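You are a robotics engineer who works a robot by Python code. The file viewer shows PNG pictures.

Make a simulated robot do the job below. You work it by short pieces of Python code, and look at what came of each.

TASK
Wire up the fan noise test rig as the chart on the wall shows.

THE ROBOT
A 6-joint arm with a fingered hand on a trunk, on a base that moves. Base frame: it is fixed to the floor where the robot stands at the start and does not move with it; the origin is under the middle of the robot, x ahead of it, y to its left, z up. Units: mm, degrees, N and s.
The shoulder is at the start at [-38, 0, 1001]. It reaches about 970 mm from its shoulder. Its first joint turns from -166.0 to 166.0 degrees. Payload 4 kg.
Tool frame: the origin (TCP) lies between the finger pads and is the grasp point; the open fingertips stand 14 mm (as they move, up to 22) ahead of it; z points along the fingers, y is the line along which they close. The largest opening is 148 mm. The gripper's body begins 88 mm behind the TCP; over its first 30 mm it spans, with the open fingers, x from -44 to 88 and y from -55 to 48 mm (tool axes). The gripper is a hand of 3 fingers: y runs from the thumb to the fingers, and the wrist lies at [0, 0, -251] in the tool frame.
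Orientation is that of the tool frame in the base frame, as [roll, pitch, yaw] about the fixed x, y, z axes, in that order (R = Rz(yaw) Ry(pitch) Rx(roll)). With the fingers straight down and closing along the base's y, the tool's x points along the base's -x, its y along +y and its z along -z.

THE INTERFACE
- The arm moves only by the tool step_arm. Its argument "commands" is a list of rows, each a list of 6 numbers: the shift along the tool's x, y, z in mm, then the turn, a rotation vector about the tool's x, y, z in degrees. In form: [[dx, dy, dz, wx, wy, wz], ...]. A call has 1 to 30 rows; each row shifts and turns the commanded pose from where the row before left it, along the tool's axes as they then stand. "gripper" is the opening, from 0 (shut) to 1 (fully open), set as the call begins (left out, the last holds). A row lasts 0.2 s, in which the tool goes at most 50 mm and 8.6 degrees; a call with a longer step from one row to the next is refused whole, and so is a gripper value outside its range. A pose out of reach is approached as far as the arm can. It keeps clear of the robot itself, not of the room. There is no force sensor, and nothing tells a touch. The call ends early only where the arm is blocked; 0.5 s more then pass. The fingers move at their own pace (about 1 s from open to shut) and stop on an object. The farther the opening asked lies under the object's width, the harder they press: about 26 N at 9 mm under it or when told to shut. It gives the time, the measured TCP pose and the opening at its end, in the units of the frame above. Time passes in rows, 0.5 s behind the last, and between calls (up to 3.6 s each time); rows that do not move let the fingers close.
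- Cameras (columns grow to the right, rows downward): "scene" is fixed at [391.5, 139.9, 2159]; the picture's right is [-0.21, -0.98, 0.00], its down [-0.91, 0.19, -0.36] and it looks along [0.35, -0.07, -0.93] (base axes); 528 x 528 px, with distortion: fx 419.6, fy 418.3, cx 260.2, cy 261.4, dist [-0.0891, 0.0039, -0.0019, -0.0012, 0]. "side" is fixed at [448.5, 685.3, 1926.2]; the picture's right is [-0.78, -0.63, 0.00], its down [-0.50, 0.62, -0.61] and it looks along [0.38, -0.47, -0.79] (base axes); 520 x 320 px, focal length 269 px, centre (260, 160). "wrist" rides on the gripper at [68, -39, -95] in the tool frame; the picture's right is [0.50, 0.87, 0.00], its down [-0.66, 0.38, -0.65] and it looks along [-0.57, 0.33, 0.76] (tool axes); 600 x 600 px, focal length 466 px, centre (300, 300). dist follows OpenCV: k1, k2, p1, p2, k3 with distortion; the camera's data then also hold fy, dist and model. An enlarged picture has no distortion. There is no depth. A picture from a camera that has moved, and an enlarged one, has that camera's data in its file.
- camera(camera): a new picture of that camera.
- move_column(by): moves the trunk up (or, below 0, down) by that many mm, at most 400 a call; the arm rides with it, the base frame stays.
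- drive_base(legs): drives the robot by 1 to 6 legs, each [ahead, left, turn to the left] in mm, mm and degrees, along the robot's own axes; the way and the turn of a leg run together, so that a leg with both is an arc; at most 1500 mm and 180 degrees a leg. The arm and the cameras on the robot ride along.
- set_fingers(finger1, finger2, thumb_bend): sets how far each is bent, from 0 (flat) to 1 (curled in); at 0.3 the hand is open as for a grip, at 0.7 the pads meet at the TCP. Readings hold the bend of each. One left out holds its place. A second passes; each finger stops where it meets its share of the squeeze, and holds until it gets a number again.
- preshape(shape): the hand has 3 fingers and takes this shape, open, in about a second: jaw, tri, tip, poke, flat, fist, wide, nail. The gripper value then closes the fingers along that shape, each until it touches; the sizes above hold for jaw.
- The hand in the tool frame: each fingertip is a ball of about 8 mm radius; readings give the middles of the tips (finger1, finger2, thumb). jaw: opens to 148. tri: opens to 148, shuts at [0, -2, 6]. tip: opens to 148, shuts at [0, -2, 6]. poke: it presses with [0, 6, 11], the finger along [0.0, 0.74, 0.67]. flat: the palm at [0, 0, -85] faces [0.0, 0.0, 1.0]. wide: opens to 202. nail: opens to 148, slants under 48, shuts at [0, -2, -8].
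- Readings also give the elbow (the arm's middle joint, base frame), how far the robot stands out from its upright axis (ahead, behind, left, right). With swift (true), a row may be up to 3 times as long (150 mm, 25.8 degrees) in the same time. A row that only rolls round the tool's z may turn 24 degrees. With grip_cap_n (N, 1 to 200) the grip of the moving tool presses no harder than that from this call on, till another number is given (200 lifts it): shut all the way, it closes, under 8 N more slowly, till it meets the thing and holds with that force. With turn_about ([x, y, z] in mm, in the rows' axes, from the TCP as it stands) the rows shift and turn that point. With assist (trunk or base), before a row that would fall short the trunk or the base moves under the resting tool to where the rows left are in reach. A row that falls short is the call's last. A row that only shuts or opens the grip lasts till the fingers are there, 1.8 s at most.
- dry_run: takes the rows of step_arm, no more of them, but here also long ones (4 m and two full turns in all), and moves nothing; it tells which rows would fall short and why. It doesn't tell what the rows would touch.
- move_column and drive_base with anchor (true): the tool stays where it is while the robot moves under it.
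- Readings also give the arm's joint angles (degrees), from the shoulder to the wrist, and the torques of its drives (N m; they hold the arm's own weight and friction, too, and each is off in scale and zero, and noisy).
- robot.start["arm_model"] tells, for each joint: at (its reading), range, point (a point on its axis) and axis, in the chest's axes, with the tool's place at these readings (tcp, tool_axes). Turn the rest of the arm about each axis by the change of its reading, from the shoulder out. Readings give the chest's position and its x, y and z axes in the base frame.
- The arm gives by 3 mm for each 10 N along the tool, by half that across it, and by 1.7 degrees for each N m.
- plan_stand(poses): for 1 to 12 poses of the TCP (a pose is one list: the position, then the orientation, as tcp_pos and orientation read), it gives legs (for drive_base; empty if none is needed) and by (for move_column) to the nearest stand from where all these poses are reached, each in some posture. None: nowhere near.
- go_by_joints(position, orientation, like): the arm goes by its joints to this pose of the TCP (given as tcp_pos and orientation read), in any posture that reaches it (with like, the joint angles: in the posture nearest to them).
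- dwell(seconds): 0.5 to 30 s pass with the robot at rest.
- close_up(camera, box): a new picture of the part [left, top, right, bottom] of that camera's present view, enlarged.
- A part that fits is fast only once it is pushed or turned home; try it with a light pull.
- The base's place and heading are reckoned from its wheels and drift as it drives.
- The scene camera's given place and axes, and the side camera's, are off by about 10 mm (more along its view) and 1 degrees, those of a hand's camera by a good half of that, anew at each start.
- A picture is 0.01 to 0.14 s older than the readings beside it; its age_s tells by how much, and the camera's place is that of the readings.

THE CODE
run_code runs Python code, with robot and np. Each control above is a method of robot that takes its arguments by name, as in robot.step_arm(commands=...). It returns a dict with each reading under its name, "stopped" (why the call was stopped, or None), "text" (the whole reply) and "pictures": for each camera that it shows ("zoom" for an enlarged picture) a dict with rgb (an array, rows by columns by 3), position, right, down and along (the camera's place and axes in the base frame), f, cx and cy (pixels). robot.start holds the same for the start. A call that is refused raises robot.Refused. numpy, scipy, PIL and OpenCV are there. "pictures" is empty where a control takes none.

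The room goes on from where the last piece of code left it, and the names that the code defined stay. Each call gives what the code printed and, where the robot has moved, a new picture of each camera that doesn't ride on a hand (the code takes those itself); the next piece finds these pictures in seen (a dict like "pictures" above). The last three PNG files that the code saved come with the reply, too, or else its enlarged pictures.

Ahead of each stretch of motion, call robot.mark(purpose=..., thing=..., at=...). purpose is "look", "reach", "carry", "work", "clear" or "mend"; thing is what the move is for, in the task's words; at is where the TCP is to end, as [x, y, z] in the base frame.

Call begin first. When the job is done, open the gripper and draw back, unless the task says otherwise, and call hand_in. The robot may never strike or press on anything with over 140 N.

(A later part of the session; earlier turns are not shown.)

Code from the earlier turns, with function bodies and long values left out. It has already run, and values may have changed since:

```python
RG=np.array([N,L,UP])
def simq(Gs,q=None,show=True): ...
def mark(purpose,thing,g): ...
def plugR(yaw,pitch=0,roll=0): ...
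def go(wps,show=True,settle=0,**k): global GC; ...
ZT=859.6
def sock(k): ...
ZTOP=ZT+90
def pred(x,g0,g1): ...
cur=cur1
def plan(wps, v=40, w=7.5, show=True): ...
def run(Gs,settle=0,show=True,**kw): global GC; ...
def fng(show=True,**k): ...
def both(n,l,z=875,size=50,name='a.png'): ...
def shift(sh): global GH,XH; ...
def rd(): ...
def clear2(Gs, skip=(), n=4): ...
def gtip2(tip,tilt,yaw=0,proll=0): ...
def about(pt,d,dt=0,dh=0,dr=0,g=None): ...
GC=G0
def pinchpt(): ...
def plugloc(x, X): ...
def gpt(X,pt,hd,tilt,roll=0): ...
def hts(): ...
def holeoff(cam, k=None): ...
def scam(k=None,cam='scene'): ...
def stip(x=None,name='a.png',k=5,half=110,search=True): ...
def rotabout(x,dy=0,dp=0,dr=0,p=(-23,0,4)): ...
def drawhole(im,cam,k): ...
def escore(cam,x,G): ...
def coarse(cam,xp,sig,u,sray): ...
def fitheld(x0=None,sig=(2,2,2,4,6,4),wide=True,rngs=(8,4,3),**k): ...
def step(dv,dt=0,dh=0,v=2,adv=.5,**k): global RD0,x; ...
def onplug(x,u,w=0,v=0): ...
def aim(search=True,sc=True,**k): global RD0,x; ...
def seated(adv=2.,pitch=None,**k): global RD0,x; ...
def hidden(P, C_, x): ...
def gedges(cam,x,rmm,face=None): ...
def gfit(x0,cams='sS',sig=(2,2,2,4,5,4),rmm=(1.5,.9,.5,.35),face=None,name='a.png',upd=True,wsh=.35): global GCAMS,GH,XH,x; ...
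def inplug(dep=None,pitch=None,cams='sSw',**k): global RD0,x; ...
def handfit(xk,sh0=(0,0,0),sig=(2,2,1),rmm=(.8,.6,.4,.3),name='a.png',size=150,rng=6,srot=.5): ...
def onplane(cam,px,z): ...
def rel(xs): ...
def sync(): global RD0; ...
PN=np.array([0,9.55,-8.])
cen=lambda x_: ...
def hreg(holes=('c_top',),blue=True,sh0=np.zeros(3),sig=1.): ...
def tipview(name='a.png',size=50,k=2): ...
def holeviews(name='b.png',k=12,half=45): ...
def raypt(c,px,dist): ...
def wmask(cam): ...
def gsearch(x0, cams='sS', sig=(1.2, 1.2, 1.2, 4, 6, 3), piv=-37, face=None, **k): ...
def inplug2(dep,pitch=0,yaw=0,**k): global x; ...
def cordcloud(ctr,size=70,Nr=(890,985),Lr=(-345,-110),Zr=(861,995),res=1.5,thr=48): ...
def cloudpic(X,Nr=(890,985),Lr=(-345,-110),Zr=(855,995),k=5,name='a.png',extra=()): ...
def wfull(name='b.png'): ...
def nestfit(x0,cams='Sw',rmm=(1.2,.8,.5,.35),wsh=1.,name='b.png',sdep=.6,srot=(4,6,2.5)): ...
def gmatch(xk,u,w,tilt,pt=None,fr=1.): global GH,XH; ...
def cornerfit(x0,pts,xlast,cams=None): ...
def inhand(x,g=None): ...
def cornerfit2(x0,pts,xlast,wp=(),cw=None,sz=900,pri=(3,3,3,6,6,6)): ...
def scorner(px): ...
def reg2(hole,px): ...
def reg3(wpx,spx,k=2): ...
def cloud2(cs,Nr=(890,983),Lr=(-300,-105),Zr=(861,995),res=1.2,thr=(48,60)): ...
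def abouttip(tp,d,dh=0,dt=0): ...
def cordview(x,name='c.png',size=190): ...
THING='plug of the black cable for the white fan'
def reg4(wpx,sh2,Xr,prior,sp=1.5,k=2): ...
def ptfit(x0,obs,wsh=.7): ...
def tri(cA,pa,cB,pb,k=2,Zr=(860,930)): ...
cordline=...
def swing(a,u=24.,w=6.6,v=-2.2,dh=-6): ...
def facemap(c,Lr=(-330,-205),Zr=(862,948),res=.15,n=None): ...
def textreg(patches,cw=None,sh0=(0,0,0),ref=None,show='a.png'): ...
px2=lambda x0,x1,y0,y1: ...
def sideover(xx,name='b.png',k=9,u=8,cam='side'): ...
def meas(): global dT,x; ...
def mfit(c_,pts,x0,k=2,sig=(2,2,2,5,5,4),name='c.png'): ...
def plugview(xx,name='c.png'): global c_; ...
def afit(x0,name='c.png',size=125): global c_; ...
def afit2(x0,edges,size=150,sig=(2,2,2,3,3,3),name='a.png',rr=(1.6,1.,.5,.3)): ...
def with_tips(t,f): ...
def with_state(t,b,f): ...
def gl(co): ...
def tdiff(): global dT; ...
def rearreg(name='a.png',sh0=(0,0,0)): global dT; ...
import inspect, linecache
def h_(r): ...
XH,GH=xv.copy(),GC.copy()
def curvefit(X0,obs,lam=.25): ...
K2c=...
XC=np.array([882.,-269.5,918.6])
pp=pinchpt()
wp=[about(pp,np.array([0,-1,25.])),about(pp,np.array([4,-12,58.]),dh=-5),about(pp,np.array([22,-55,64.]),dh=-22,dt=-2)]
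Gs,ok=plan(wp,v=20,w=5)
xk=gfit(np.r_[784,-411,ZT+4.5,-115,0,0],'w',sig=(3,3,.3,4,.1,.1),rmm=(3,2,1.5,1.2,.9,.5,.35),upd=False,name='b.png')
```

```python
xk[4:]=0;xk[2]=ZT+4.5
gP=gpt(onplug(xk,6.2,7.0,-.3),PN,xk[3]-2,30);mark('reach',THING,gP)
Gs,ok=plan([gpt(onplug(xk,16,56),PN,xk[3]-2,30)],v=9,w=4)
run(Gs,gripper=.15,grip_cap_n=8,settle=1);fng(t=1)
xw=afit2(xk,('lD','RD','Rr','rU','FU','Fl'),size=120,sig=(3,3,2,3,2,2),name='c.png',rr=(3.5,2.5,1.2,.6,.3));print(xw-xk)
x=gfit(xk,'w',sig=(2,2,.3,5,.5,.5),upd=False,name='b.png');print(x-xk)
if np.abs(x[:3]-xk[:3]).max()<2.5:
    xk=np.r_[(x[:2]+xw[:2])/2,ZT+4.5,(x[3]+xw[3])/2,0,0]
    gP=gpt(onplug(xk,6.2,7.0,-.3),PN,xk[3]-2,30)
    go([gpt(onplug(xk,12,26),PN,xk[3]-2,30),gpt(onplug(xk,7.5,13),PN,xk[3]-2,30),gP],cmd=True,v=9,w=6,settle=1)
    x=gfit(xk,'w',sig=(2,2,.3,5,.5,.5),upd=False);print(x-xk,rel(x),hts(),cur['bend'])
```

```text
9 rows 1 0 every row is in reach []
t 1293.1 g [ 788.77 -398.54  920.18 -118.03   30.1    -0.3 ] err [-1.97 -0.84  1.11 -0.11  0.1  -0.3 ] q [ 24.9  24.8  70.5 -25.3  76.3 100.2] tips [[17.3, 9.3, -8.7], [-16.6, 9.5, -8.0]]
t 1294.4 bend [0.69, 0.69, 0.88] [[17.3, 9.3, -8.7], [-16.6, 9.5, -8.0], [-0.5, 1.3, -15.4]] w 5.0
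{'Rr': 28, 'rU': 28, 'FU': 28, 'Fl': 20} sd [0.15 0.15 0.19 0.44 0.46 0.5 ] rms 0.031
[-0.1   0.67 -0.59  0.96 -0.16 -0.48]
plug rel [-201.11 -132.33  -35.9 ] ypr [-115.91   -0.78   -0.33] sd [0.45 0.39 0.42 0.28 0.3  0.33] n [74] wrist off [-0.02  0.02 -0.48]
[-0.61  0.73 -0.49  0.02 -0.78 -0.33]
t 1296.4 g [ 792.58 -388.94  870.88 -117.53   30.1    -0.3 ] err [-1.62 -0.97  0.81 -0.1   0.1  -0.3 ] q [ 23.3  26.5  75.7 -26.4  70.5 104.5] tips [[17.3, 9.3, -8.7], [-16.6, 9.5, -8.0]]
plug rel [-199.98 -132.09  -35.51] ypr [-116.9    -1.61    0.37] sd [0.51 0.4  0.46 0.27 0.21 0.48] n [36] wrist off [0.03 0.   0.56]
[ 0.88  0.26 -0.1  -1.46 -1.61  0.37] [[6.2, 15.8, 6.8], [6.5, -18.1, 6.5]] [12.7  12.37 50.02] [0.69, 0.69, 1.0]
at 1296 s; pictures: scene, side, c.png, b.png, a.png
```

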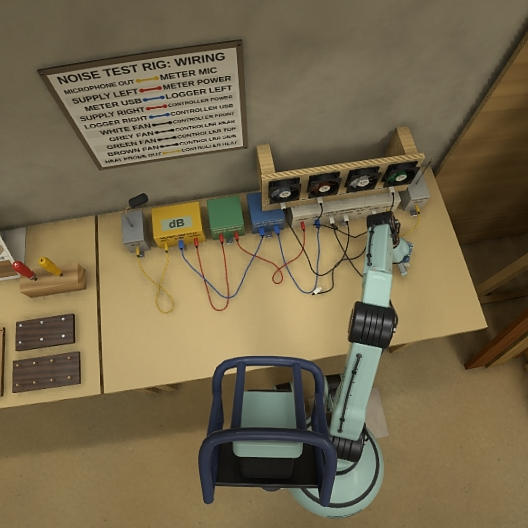

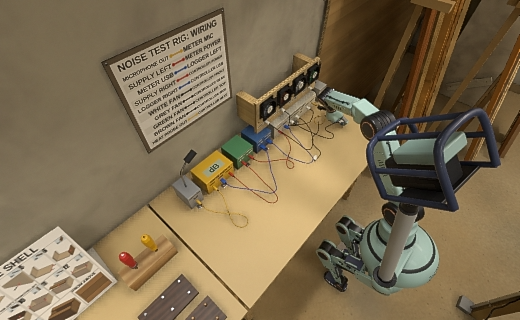

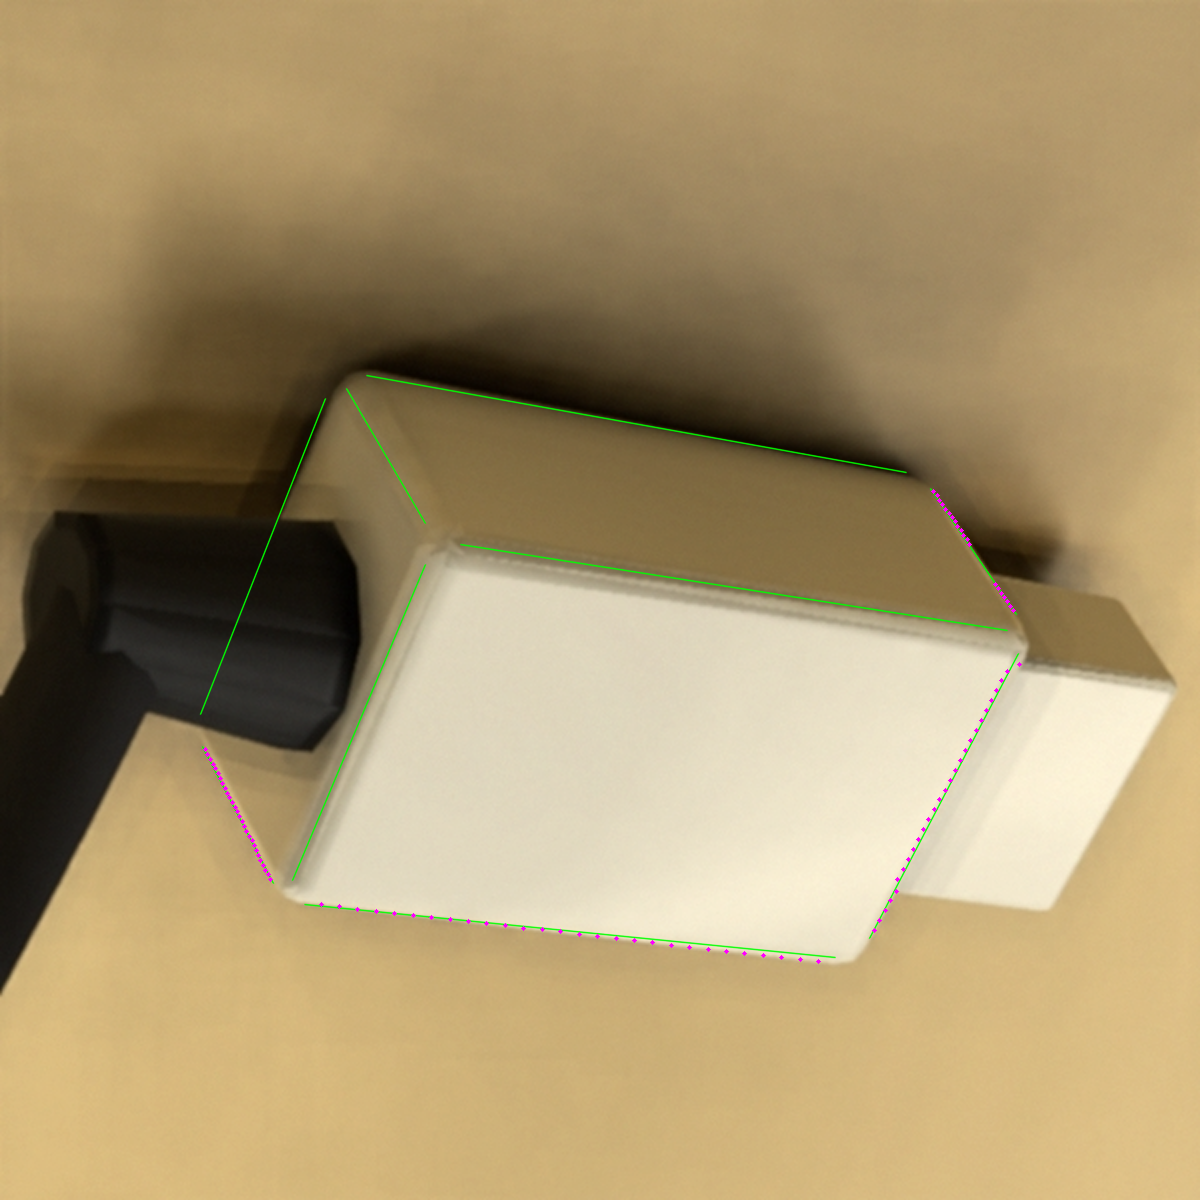

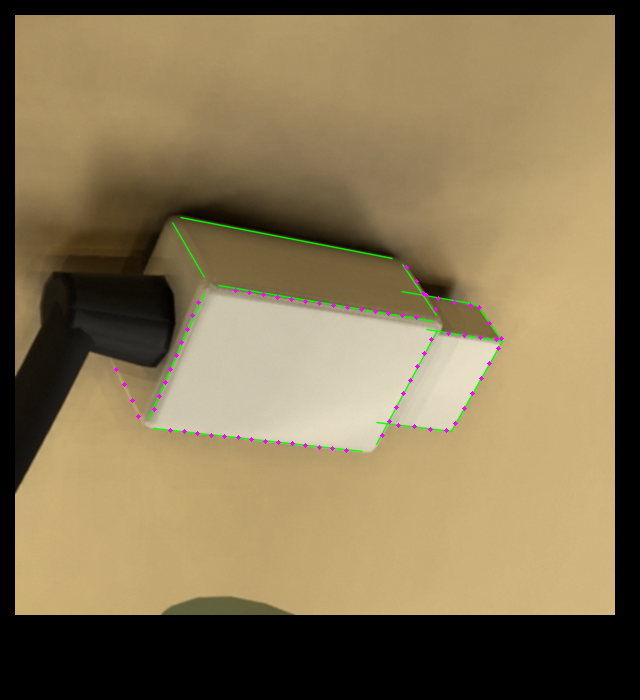

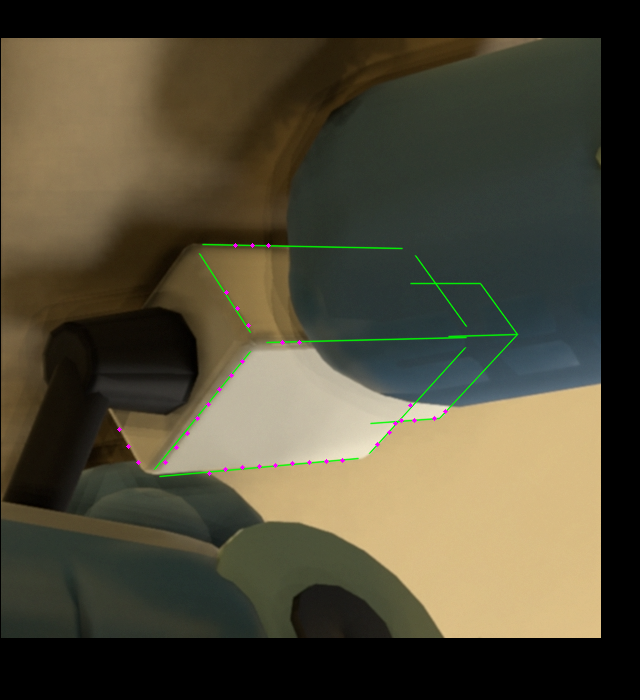

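```python
xk=np.r_[x[:2],ZT+4.5,x[3]+.5,0,0];Rb=RG@plugR(xk[3],0,0)
fng(a=1,b=1);f_=np.array(cur['fingertips'])
x0=xk.copy();x0[:3]+=Rb@[-3,-.6,.6]
x=gfit(x0,'w',sig=(1.5,1.5,.5,3,3,3),rmm=(2,1.5,1.2,.9,.5,.35),wsh=.3);print(x,rel(x),plugloc(xk,x[:3]))
if 25<f_[0,0]-f_[1,0]<29.3 and plugloc(xk,x[:3])[0]<-1.5:
    pp=pinchpt();mark('carry',THING,gpt(np.array([996,-258,960.]),pp,0,33))
    go([about(pp,np.array([0,0,6.])),about(pp,np.array([0,2,34.]),dh=4)],cmd=True,v=10,w=4)
    x=gfit(pred(XH,GH,GC)+[0,0,-.8,0,-2,-2],'w',sig=(1.5,1.5,1.5,3,4,3),rmm=(2,1.5,1.2,.9,.5,.35),wsh=.01,name='b.png');print(x,rel(x))
```

```text
t 1297.6 bend [0.72, 0.72, 1.0] [[13.3, 6.5, -9.1], [-13.5, 5.2, -10.3], [0.4, 26.0, -41.8]] w 25.8
plug rel [-200.92 -128.95  -34.68] ypr [-118.8     0.42    4.87] sd [0.56 0.35 0.32 0.39 0.3  0.75] n [26] wrist off [-0.04 -0.    0.01]
[ 783.38 -407.75  864.83 -118.8     0.42    4.87] [[5.8, 13.7, 4.7], [4.7, -13.0, 7.4]] [-2.4  -2.24  0.73]
t 1299.1 g [ 792.89 -386.22  902.98 -113.33   30.     -0.3 ] err [-1.46 -0.19 -1.1   0.1   0.   -0.3 ] q [ 23.3  23.3  75.5 -26.3  71.5  99.5] tips [[13.3, 6.5, -9.1], [-13.5, 5.2, -10.3]]
plug rel [-197.62 -127.14   -1.44] ypr [-113.27   -3.55   -0.62] sd [0.48 0.23 0.24 0.44 0.39 0.83] n [23] wrist off [0. 0. 0.]
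[ 786.67 -405.94  898.06 -113.27   -3.55   -0.62] [[6.9, 12.4, 5.2], [5.1, -14.4, 5.2]]
at 1299 s; pictures: scene, side, a.png, b.png
```

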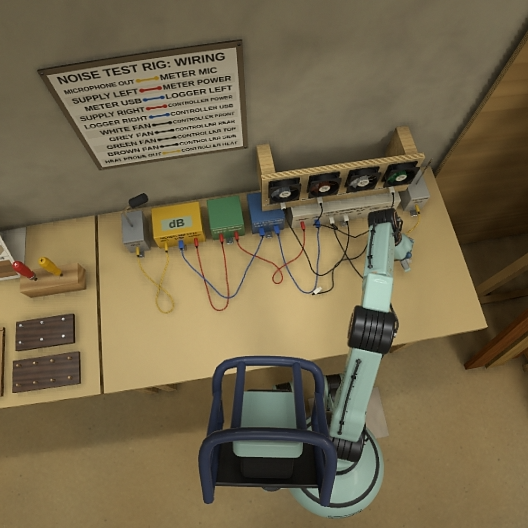

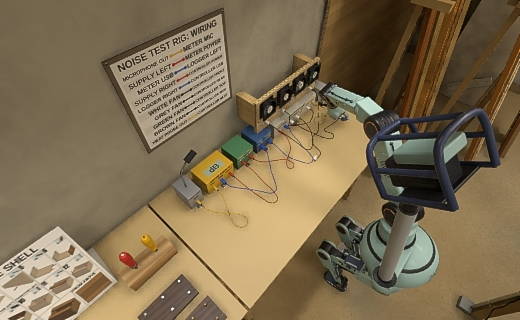

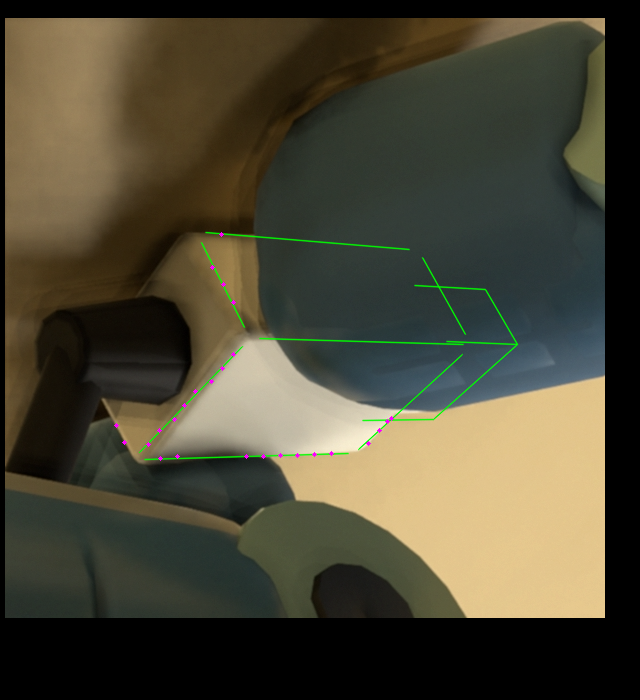

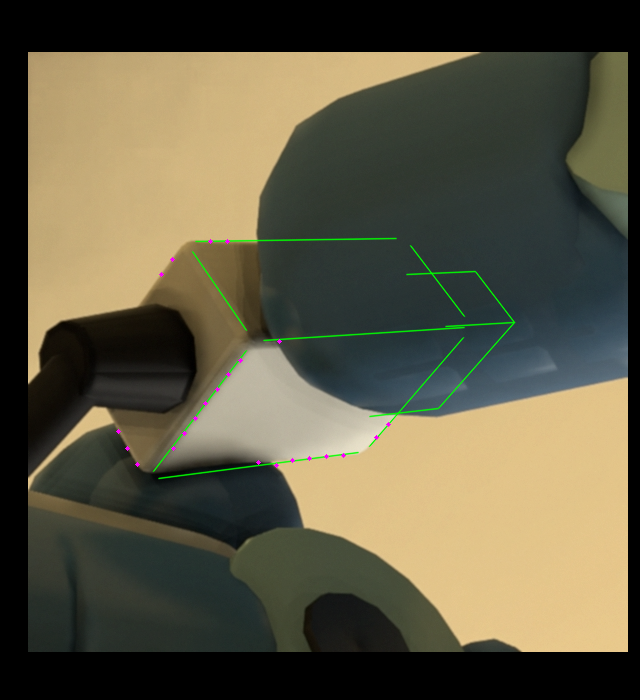

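```python
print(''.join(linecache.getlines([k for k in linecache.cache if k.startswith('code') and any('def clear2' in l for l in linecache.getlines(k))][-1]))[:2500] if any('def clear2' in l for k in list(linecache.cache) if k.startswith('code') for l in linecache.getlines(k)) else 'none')
LG=np.array([1019.3,-253.,ZTOP+4.5])
for tl in (30,33.5,36):
    g=gtip2(LG,tl,0,0);print(tl,g,pred(XH,GH,g)[3:],clear2([g]))
pp=pinchpt()
wp=[gpt(np.array([800,-372,945.]),pp,-100,30),gpt(np.array([832,-338,968.]),pp,-56,31),gpt(np.array([897,-286,985.]),pp,-18,34),gtip2(LG+[-36,-3,20],35,0,0),gtip2(LG+[-8,0,7],34,0,0)]
Gs,ok=plan(wp,v=22,w=5.5);simq(Gs);print(clear2(Gs),len(Gs))
```

```text
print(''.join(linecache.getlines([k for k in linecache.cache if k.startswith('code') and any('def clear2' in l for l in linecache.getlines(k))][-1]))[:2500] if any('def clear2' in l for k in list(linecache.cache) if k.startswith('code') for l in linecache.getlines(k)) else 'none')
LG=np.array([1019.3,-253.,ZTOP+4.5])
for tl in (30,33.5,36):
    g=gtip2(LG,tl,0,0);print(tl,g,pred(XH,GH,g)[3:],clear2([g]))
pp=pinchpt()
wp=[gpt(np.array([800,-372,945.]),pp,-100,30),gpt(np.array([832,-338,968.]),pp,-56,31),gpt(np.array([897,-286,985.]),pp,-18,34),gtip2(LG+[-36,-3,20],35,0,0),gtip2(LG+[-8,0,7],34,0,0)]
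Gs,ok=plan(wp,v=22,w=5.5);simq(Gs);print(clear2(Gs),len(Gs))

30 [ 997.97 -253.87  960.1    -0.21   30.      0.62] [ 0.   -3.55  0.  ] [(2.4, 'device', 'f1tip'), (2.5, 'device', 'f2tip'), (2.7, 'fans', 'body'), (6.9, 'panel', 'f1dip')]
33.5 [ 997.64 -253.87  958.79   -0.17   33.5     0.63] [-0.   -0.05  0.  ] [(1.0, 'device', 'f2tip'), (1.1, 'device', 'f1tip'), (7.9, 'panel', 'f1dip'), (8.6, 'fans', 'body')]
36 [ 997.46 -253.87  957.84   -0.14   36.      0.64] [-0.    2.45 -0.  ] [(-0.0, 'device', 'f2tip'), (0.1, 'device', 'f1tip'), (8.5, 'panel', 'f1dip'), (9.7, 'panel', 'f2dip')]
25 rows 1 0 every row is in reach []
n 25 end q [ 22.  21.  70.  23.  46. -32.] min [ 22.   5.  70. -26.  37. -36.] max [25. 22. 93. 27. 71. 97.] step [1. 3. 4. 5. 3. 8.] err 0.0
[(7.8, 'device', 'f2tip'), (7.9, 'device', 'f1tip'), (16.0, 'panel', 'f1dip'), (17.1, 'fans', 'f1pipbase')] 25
at 1299 s; pictures: scene, side
```

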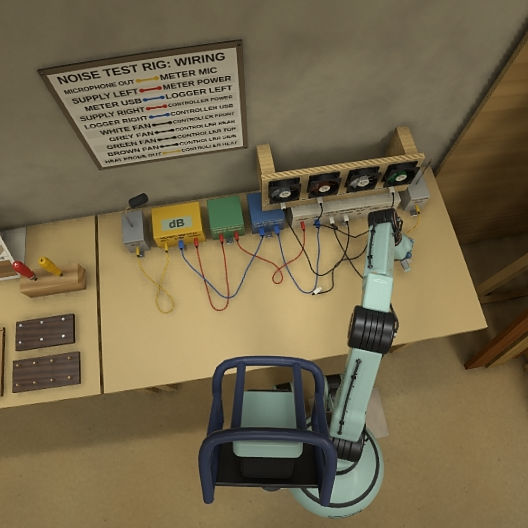

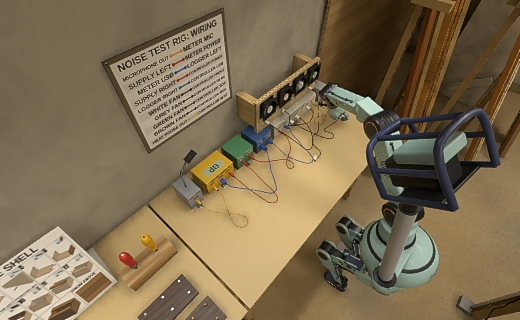

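```python
key='f_white';s_=sock(key)
run(Gs,settle=1)
x=gfit(pred(XH,GH,GC),'w',sig=(1.5,1.,1.,3,5,3),rmm=(2,1.5,1.2,.9,.5,.35),wsh=.01,name='a.png');print(x[:3]-LG,x[3:],rel(x))
xs=gfit(x,'sS',sig=(2,2,2,1,1,1),rmm=(2.5,2,1.5,1.2,.9,.5,.35),upd=False,name='c.png');print(xs-x)
wfull('b.png')
```

```text
t 1304.5 g [ 988.   -255.36  963.72   -0.23   33.8     0.7 ] err [-1.6  -1.5  -1.88 -0.07 -0.2   0.07] q [ 22.5  21.   70.6  23.6  46.1 -32.1] tips [[14.5, 5.6, -9.2], [-13.6, 5.5, -10.0]]
plug rel [ -7.53  -2.35 -28.35] ypr [-3.14  6.62 -1.09] sd [0.29 0.26 0.2  0.3  0.29 0.67] n [31] wrist off [ 0. -0. -0.]
[-7.57 -2.12  8.51] [-3.14  6.62 -1.09] [[5.4, 14.3, 6.2], [6.3, -13.8, 5.9]]
plug rel [ -6.33  -2.85 -31.1 ] ypr [-3.21  7.51 -0.84] sd [0.18 0.12 0.34 0.6  0.61 0.81] n [17, 21] wrist off 
[0. 0. 0. 0. 0. 0.]
at 1304 s; pictures: scene, side, a.png, c.png, b.png
```

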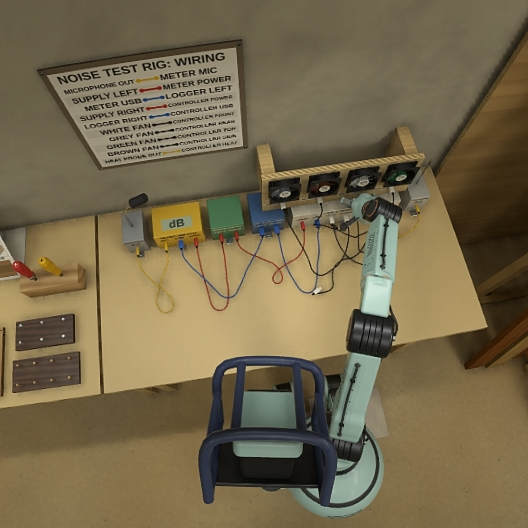

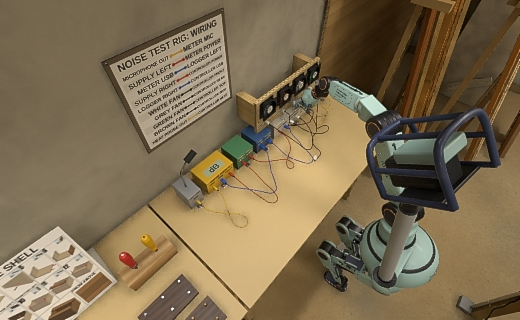

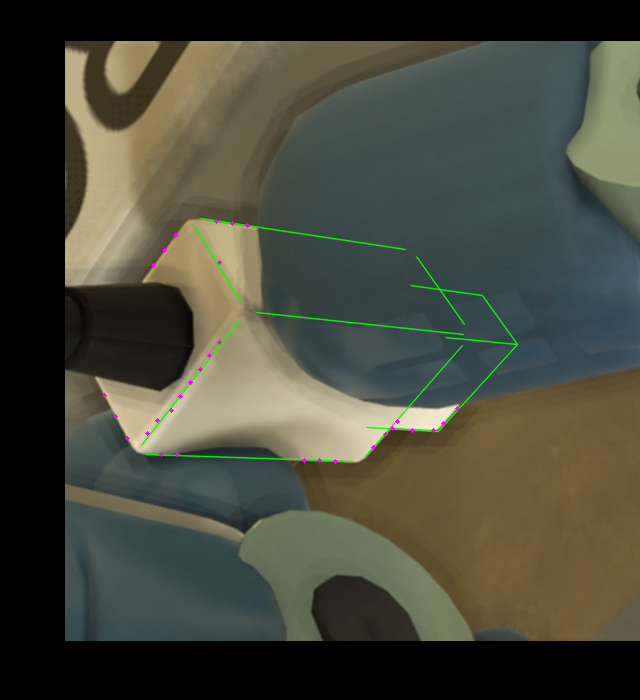

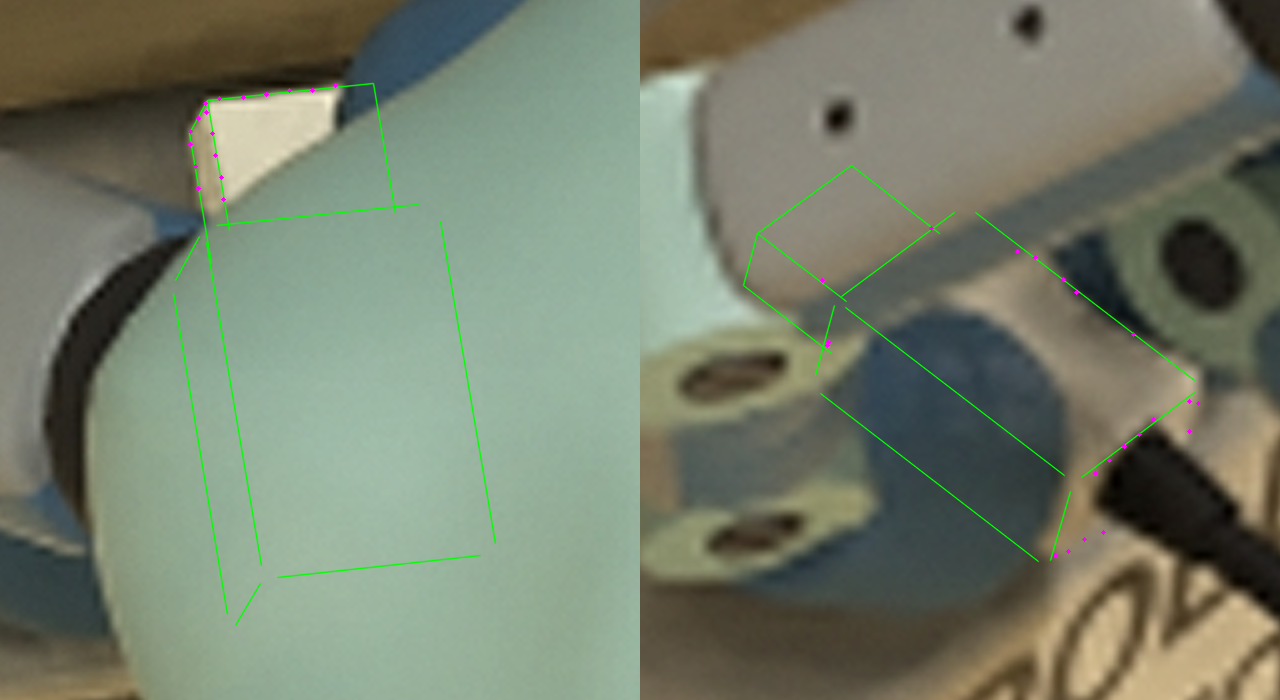

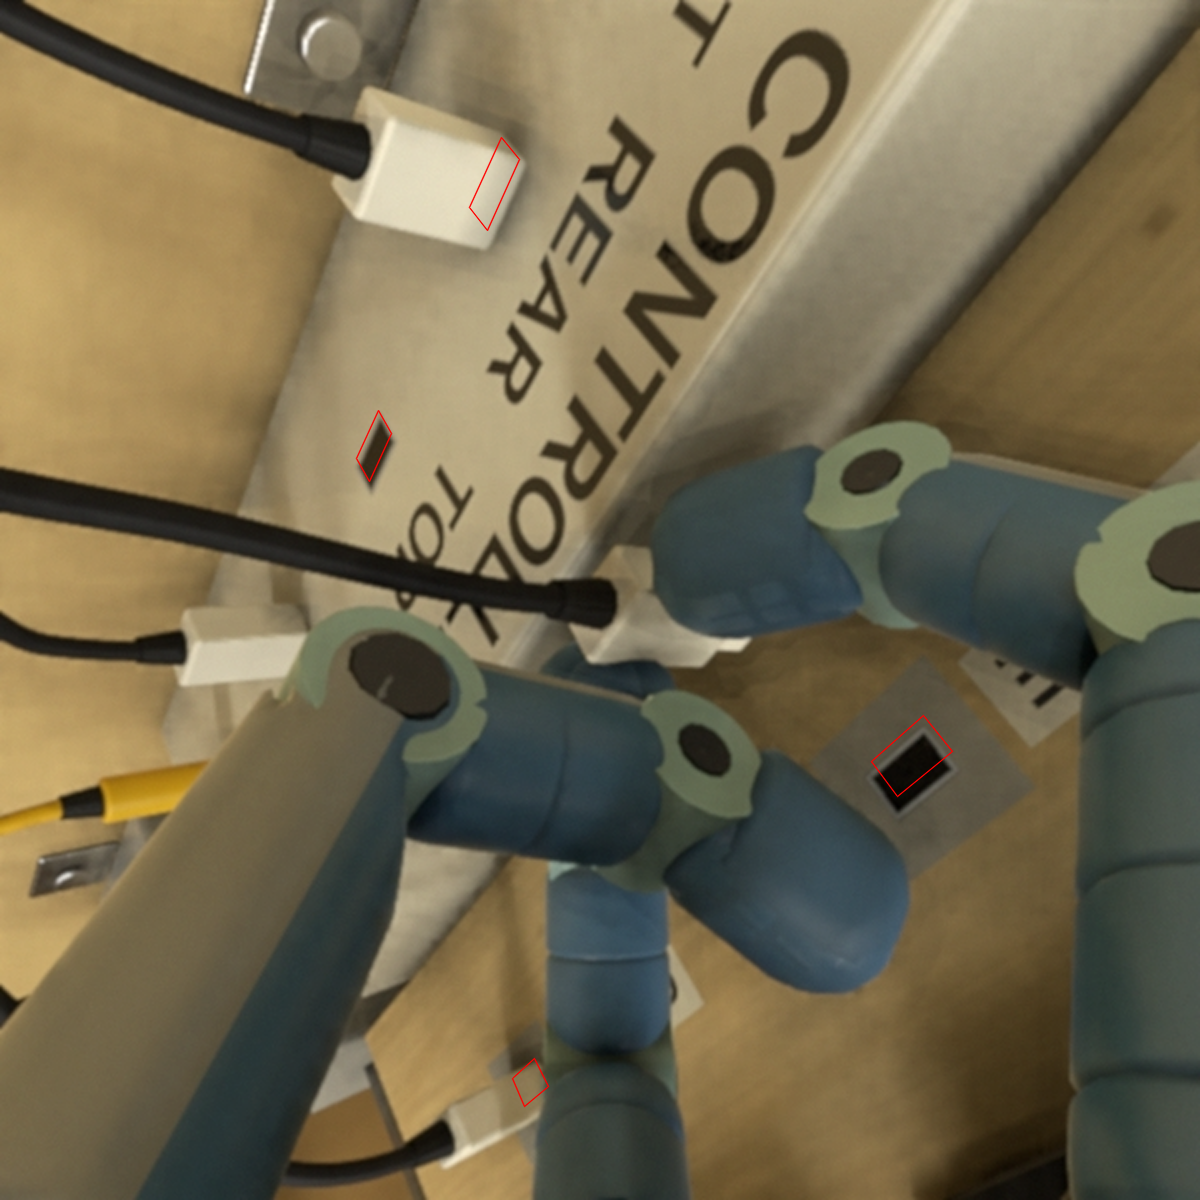

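View /tmp/b.png

```text
The path /tmp/b.png does not exist. Please provide a valid path.
```

```python
import inspect
import linecache
shift(np.array([1.2,-.6,-2.6]));XH[4]=7.;RD0=rd()
g=gtip2(LG+[-1.4,0,1.5],31.5,0,0);print(g,pred(XH,GH,g),clear2([g]))
mark('carry',THING,g)
Gs,ok=plan([g],v=3,w=1.5);run(Gs,settle=1)
xp=pred(XH,GH,GC)
xs=gfit(xp,'sS',sig=(2,2,2,3,3,2),rmm=(2,1.5,1.2,.9,.5,.35),upd=False,name='c.png');print('sS',xs[:3]-LG,xs[3:])
xw=gfit(xp,'w',sig=(1.5,1.,1.,3,5,3),rmm=(2,1.5,1.2,.9,.5,.35),wsh=.01,name='a.png',upd=False);print('w',xw[:3]-LG,xw[3:],rel(xw),cur['joint torques'])
wfull('b.png')
```

```text
[ 995.89 -253.07  959.58    3.04   31.5     1.85] [1017.9  -253.    955.6     0.      4.44   -0.  ] [(1.5, 'device', 'f2tip'), (1.8, 'device', 'f1tip'), (7.0, 'fans', 'body'), (8.5, 'panel', 'f2dip')]
3 rows 1 0 every row is in reach []
t 1305.4 g [ 992.38 -253.42  961.93    2.87   31.3     1.7 ] err [-3.51 -0.35  2.35 -0.17 -0.2  -0.15] q [ 22.9  24.   65.1  23.9  52.2 -33.9] tips [[14.5, 5.6, -9.2], [-13.6, 5.5, -10.0]]
plug rel [ -2.16  -0.03 -34.66] ypr [-2.15  2.77 -0.18] sd [0.18 0.19 0.31 0.64 0.53 1.17] n [10, 26] wrist off 
sS [-2.2   0.19  2.2 ] [-2.15  2.77 -0.18]
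plug rel [ -1.27  -0.24 -35.37] ypr [ 0.12  4.15 -0.28] sd [0.3  0.24 0.21 0.28 0.32 0.73] n [29] wrist off [ 0. -0.  0.]
w [-1.31 -0.02  1.49] [ 0.12  4.15 -0.28] [[5.3, 14.3, 6.4], [6.2, -13.8, 5.9]] [3.07, -21.42, 0.42, -7.59, 0.41, -0.62, 0.07]
at 1305 s; pictures: scene, side, c.png, a.png, b.png
```

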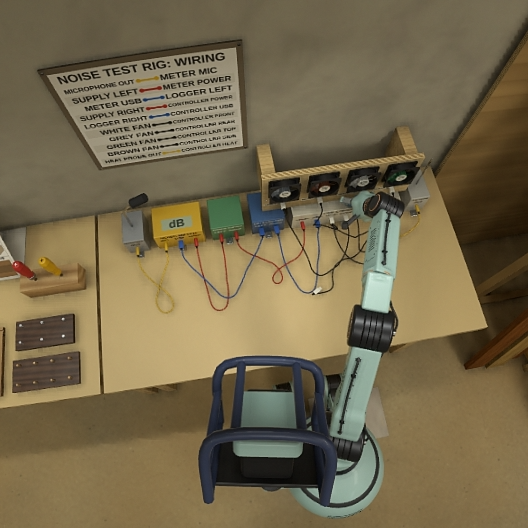

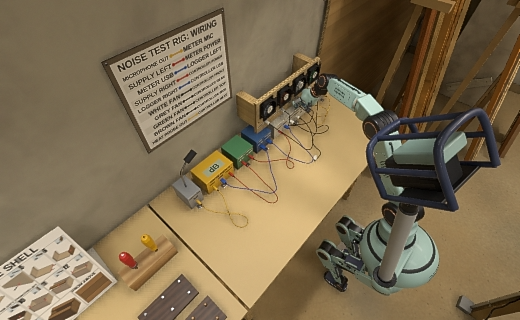

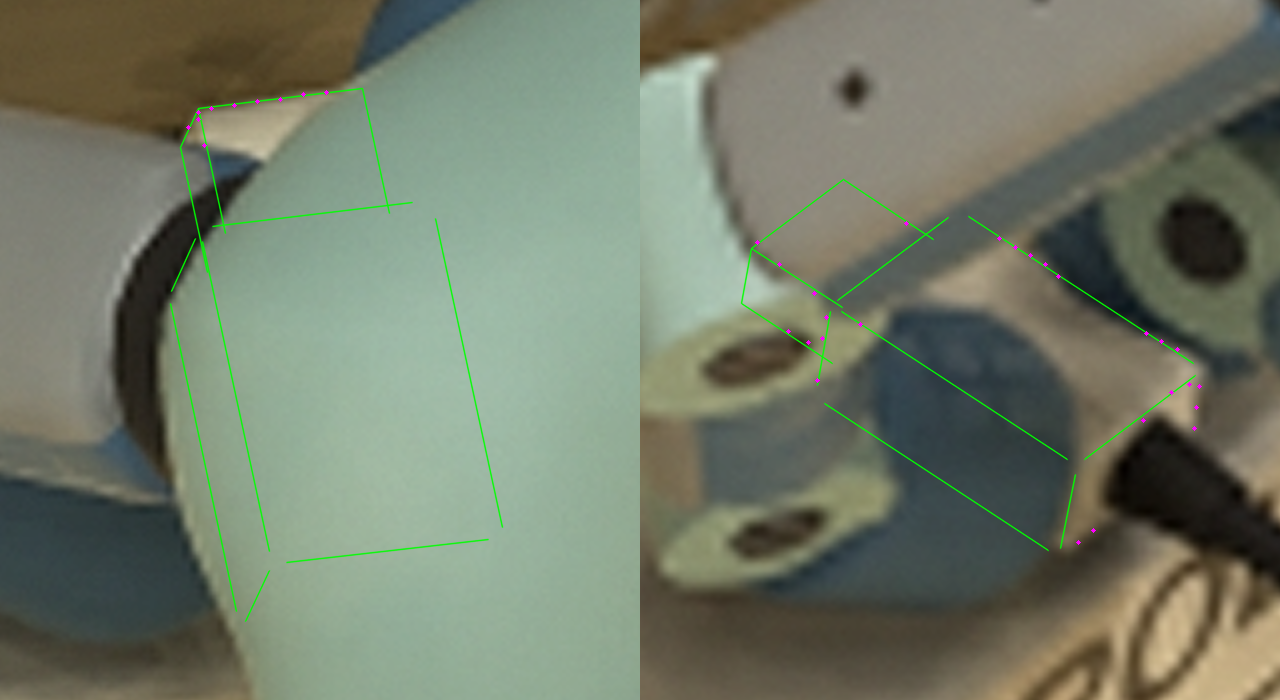

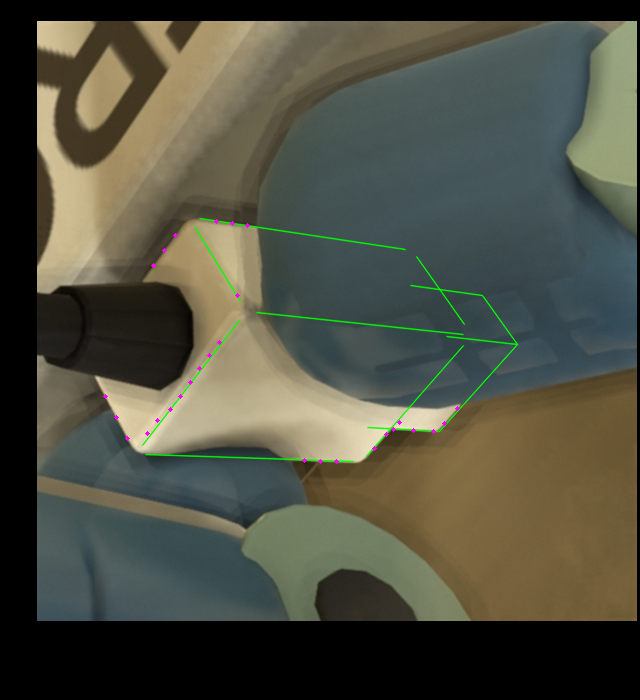

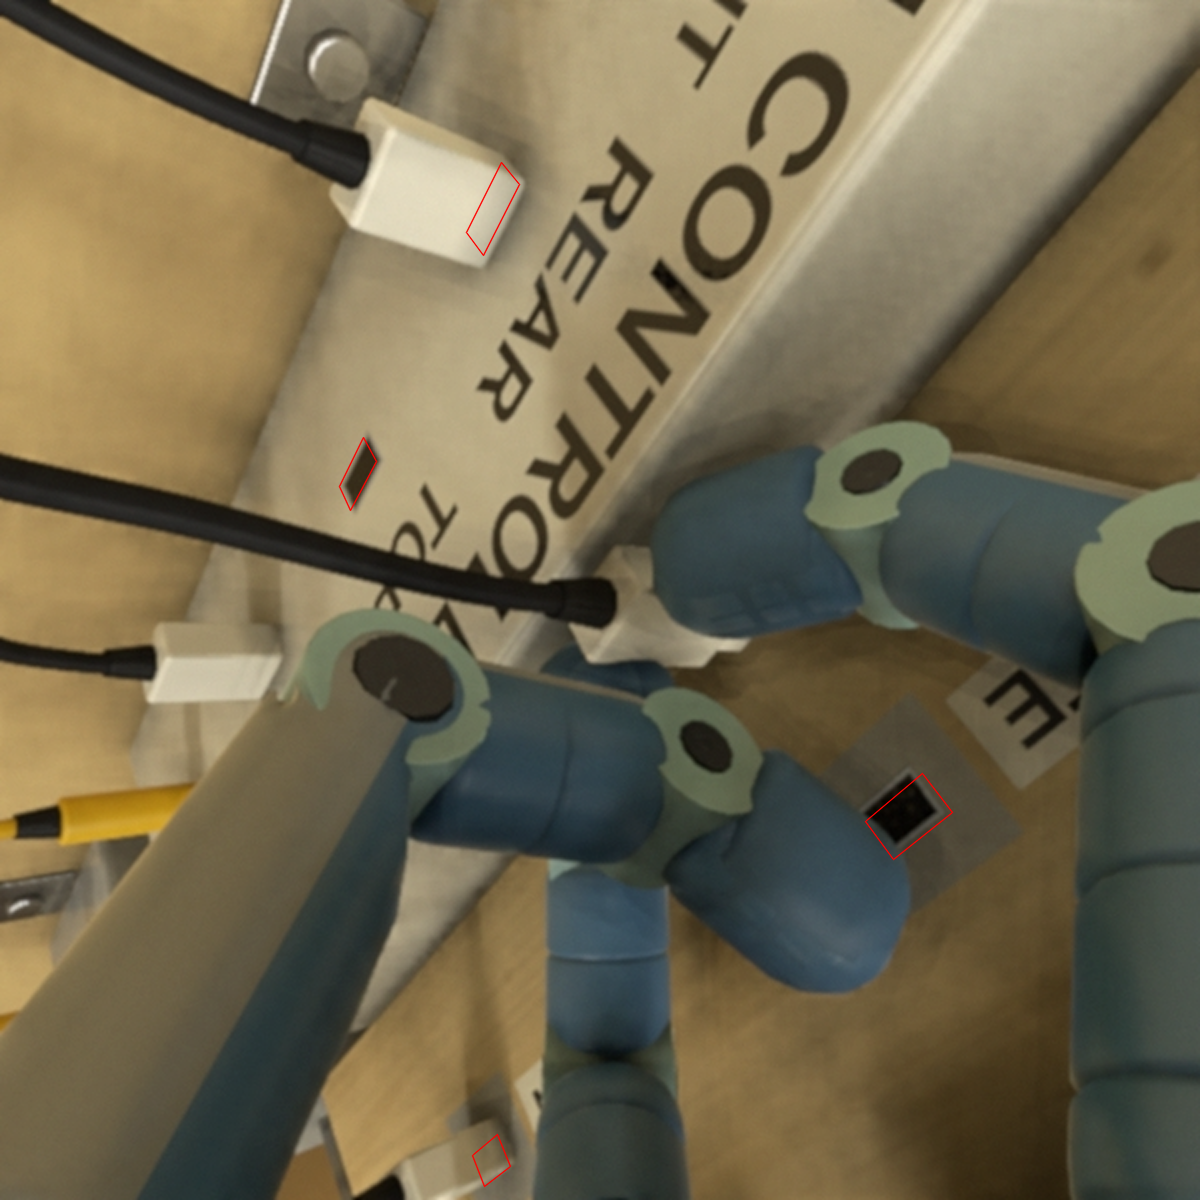

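```python
XH,GH=np.r_[(xs[:3]+xw[:3])/2,-.5,3.8,-.2],GC.copy()
run([GC+[1.2,0,-.4,0,0,0]]);pp=pinchpt();xl=pred(XH,GH,GC)
Gs=np.array([about(pp,np.array(d_,float),dt=t_) for d_,t_ in (((-.3,0,3.2),0),((-6,0,19),2.5),((-14,0,32),7),((-22,0,35),11),((-25,0,34),12.5))])
cl=clear2(Gs[1:]);print(cl,cur['fingertips'],cur['bend'])
if cl[0][0]>2.5:
    mark('clear',THING,Gs[-1])
    run(Gs,gripper=.16,grip_cap_n=18,settle=1)
    fng(a=.63,b=.63,t=1)
    x=gfit(np.r_[LG+[-.8,0,0],-.5,0,0],'sS',sig=(2,2,.3,4,1,1),rmm=(2.5,2,1.5,1.2,.9,.5,.35),upd=False,name='c.png');print('sS',x[:3]-LG,x[3:])
    wfull('b.png');both(975,-253,945,60,'a.png')
```

```text
t 1305.8 g [ 992.6  -253.81  961.33    2.87   31.3     1.7 ] err [-4.49 -0.74  2.15 -0.17 -0.2  -0.15] q [ 22.8  24.1  64.8  23.8  52.3 -33.8] tips [[14.5, 5.6, -9.2], [-13.6, 5.5, -10.0]]
[(7.1, 'fans', 'f2pip'), (9.9, 'fans', 'f1pipbase'), (13.7, 'panel', 'f2dip'), (14.0, 'fans', 'thtip')] [[14.5, 5.6, -9.2], [-13.6, 5.5, -10.0], [-0.7, 25.6, -43.3]] [0.72, 0.72, 1.0]
t 1307.4 g [ 968.4  -253.98  997.06    3.27   43.8     2.1 ] err [-3.71 -0.89  3.33  0.23 -0.2   0.25] q [ 26.2  14.1  81.8  42.5  39.4 -51.7] tips [[17.1, 10.2, -8.4], [-18.2, 10.4, -8.6]]
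t 1308.8 bend [0.7, 0.7, 0.92] [[11.3, 7.5, 0.7], [-11.1, 6.9, 0.3], [-0.2, 17.6, -27.5]] w 17.5
plug rel [  1.24  -2.81 -37.96] ypr [-3.63  0.31 -3.57] sd [0.15 0.31 0.31 0.72 0.62 1.56] n [12, 27] wrist off 
sS [ 1.19 -2.58 -1.1 ] [-3.63  0.31 -3.57]
at 1309 s; pictures: scene, side, c.png, b.png, a.png
```

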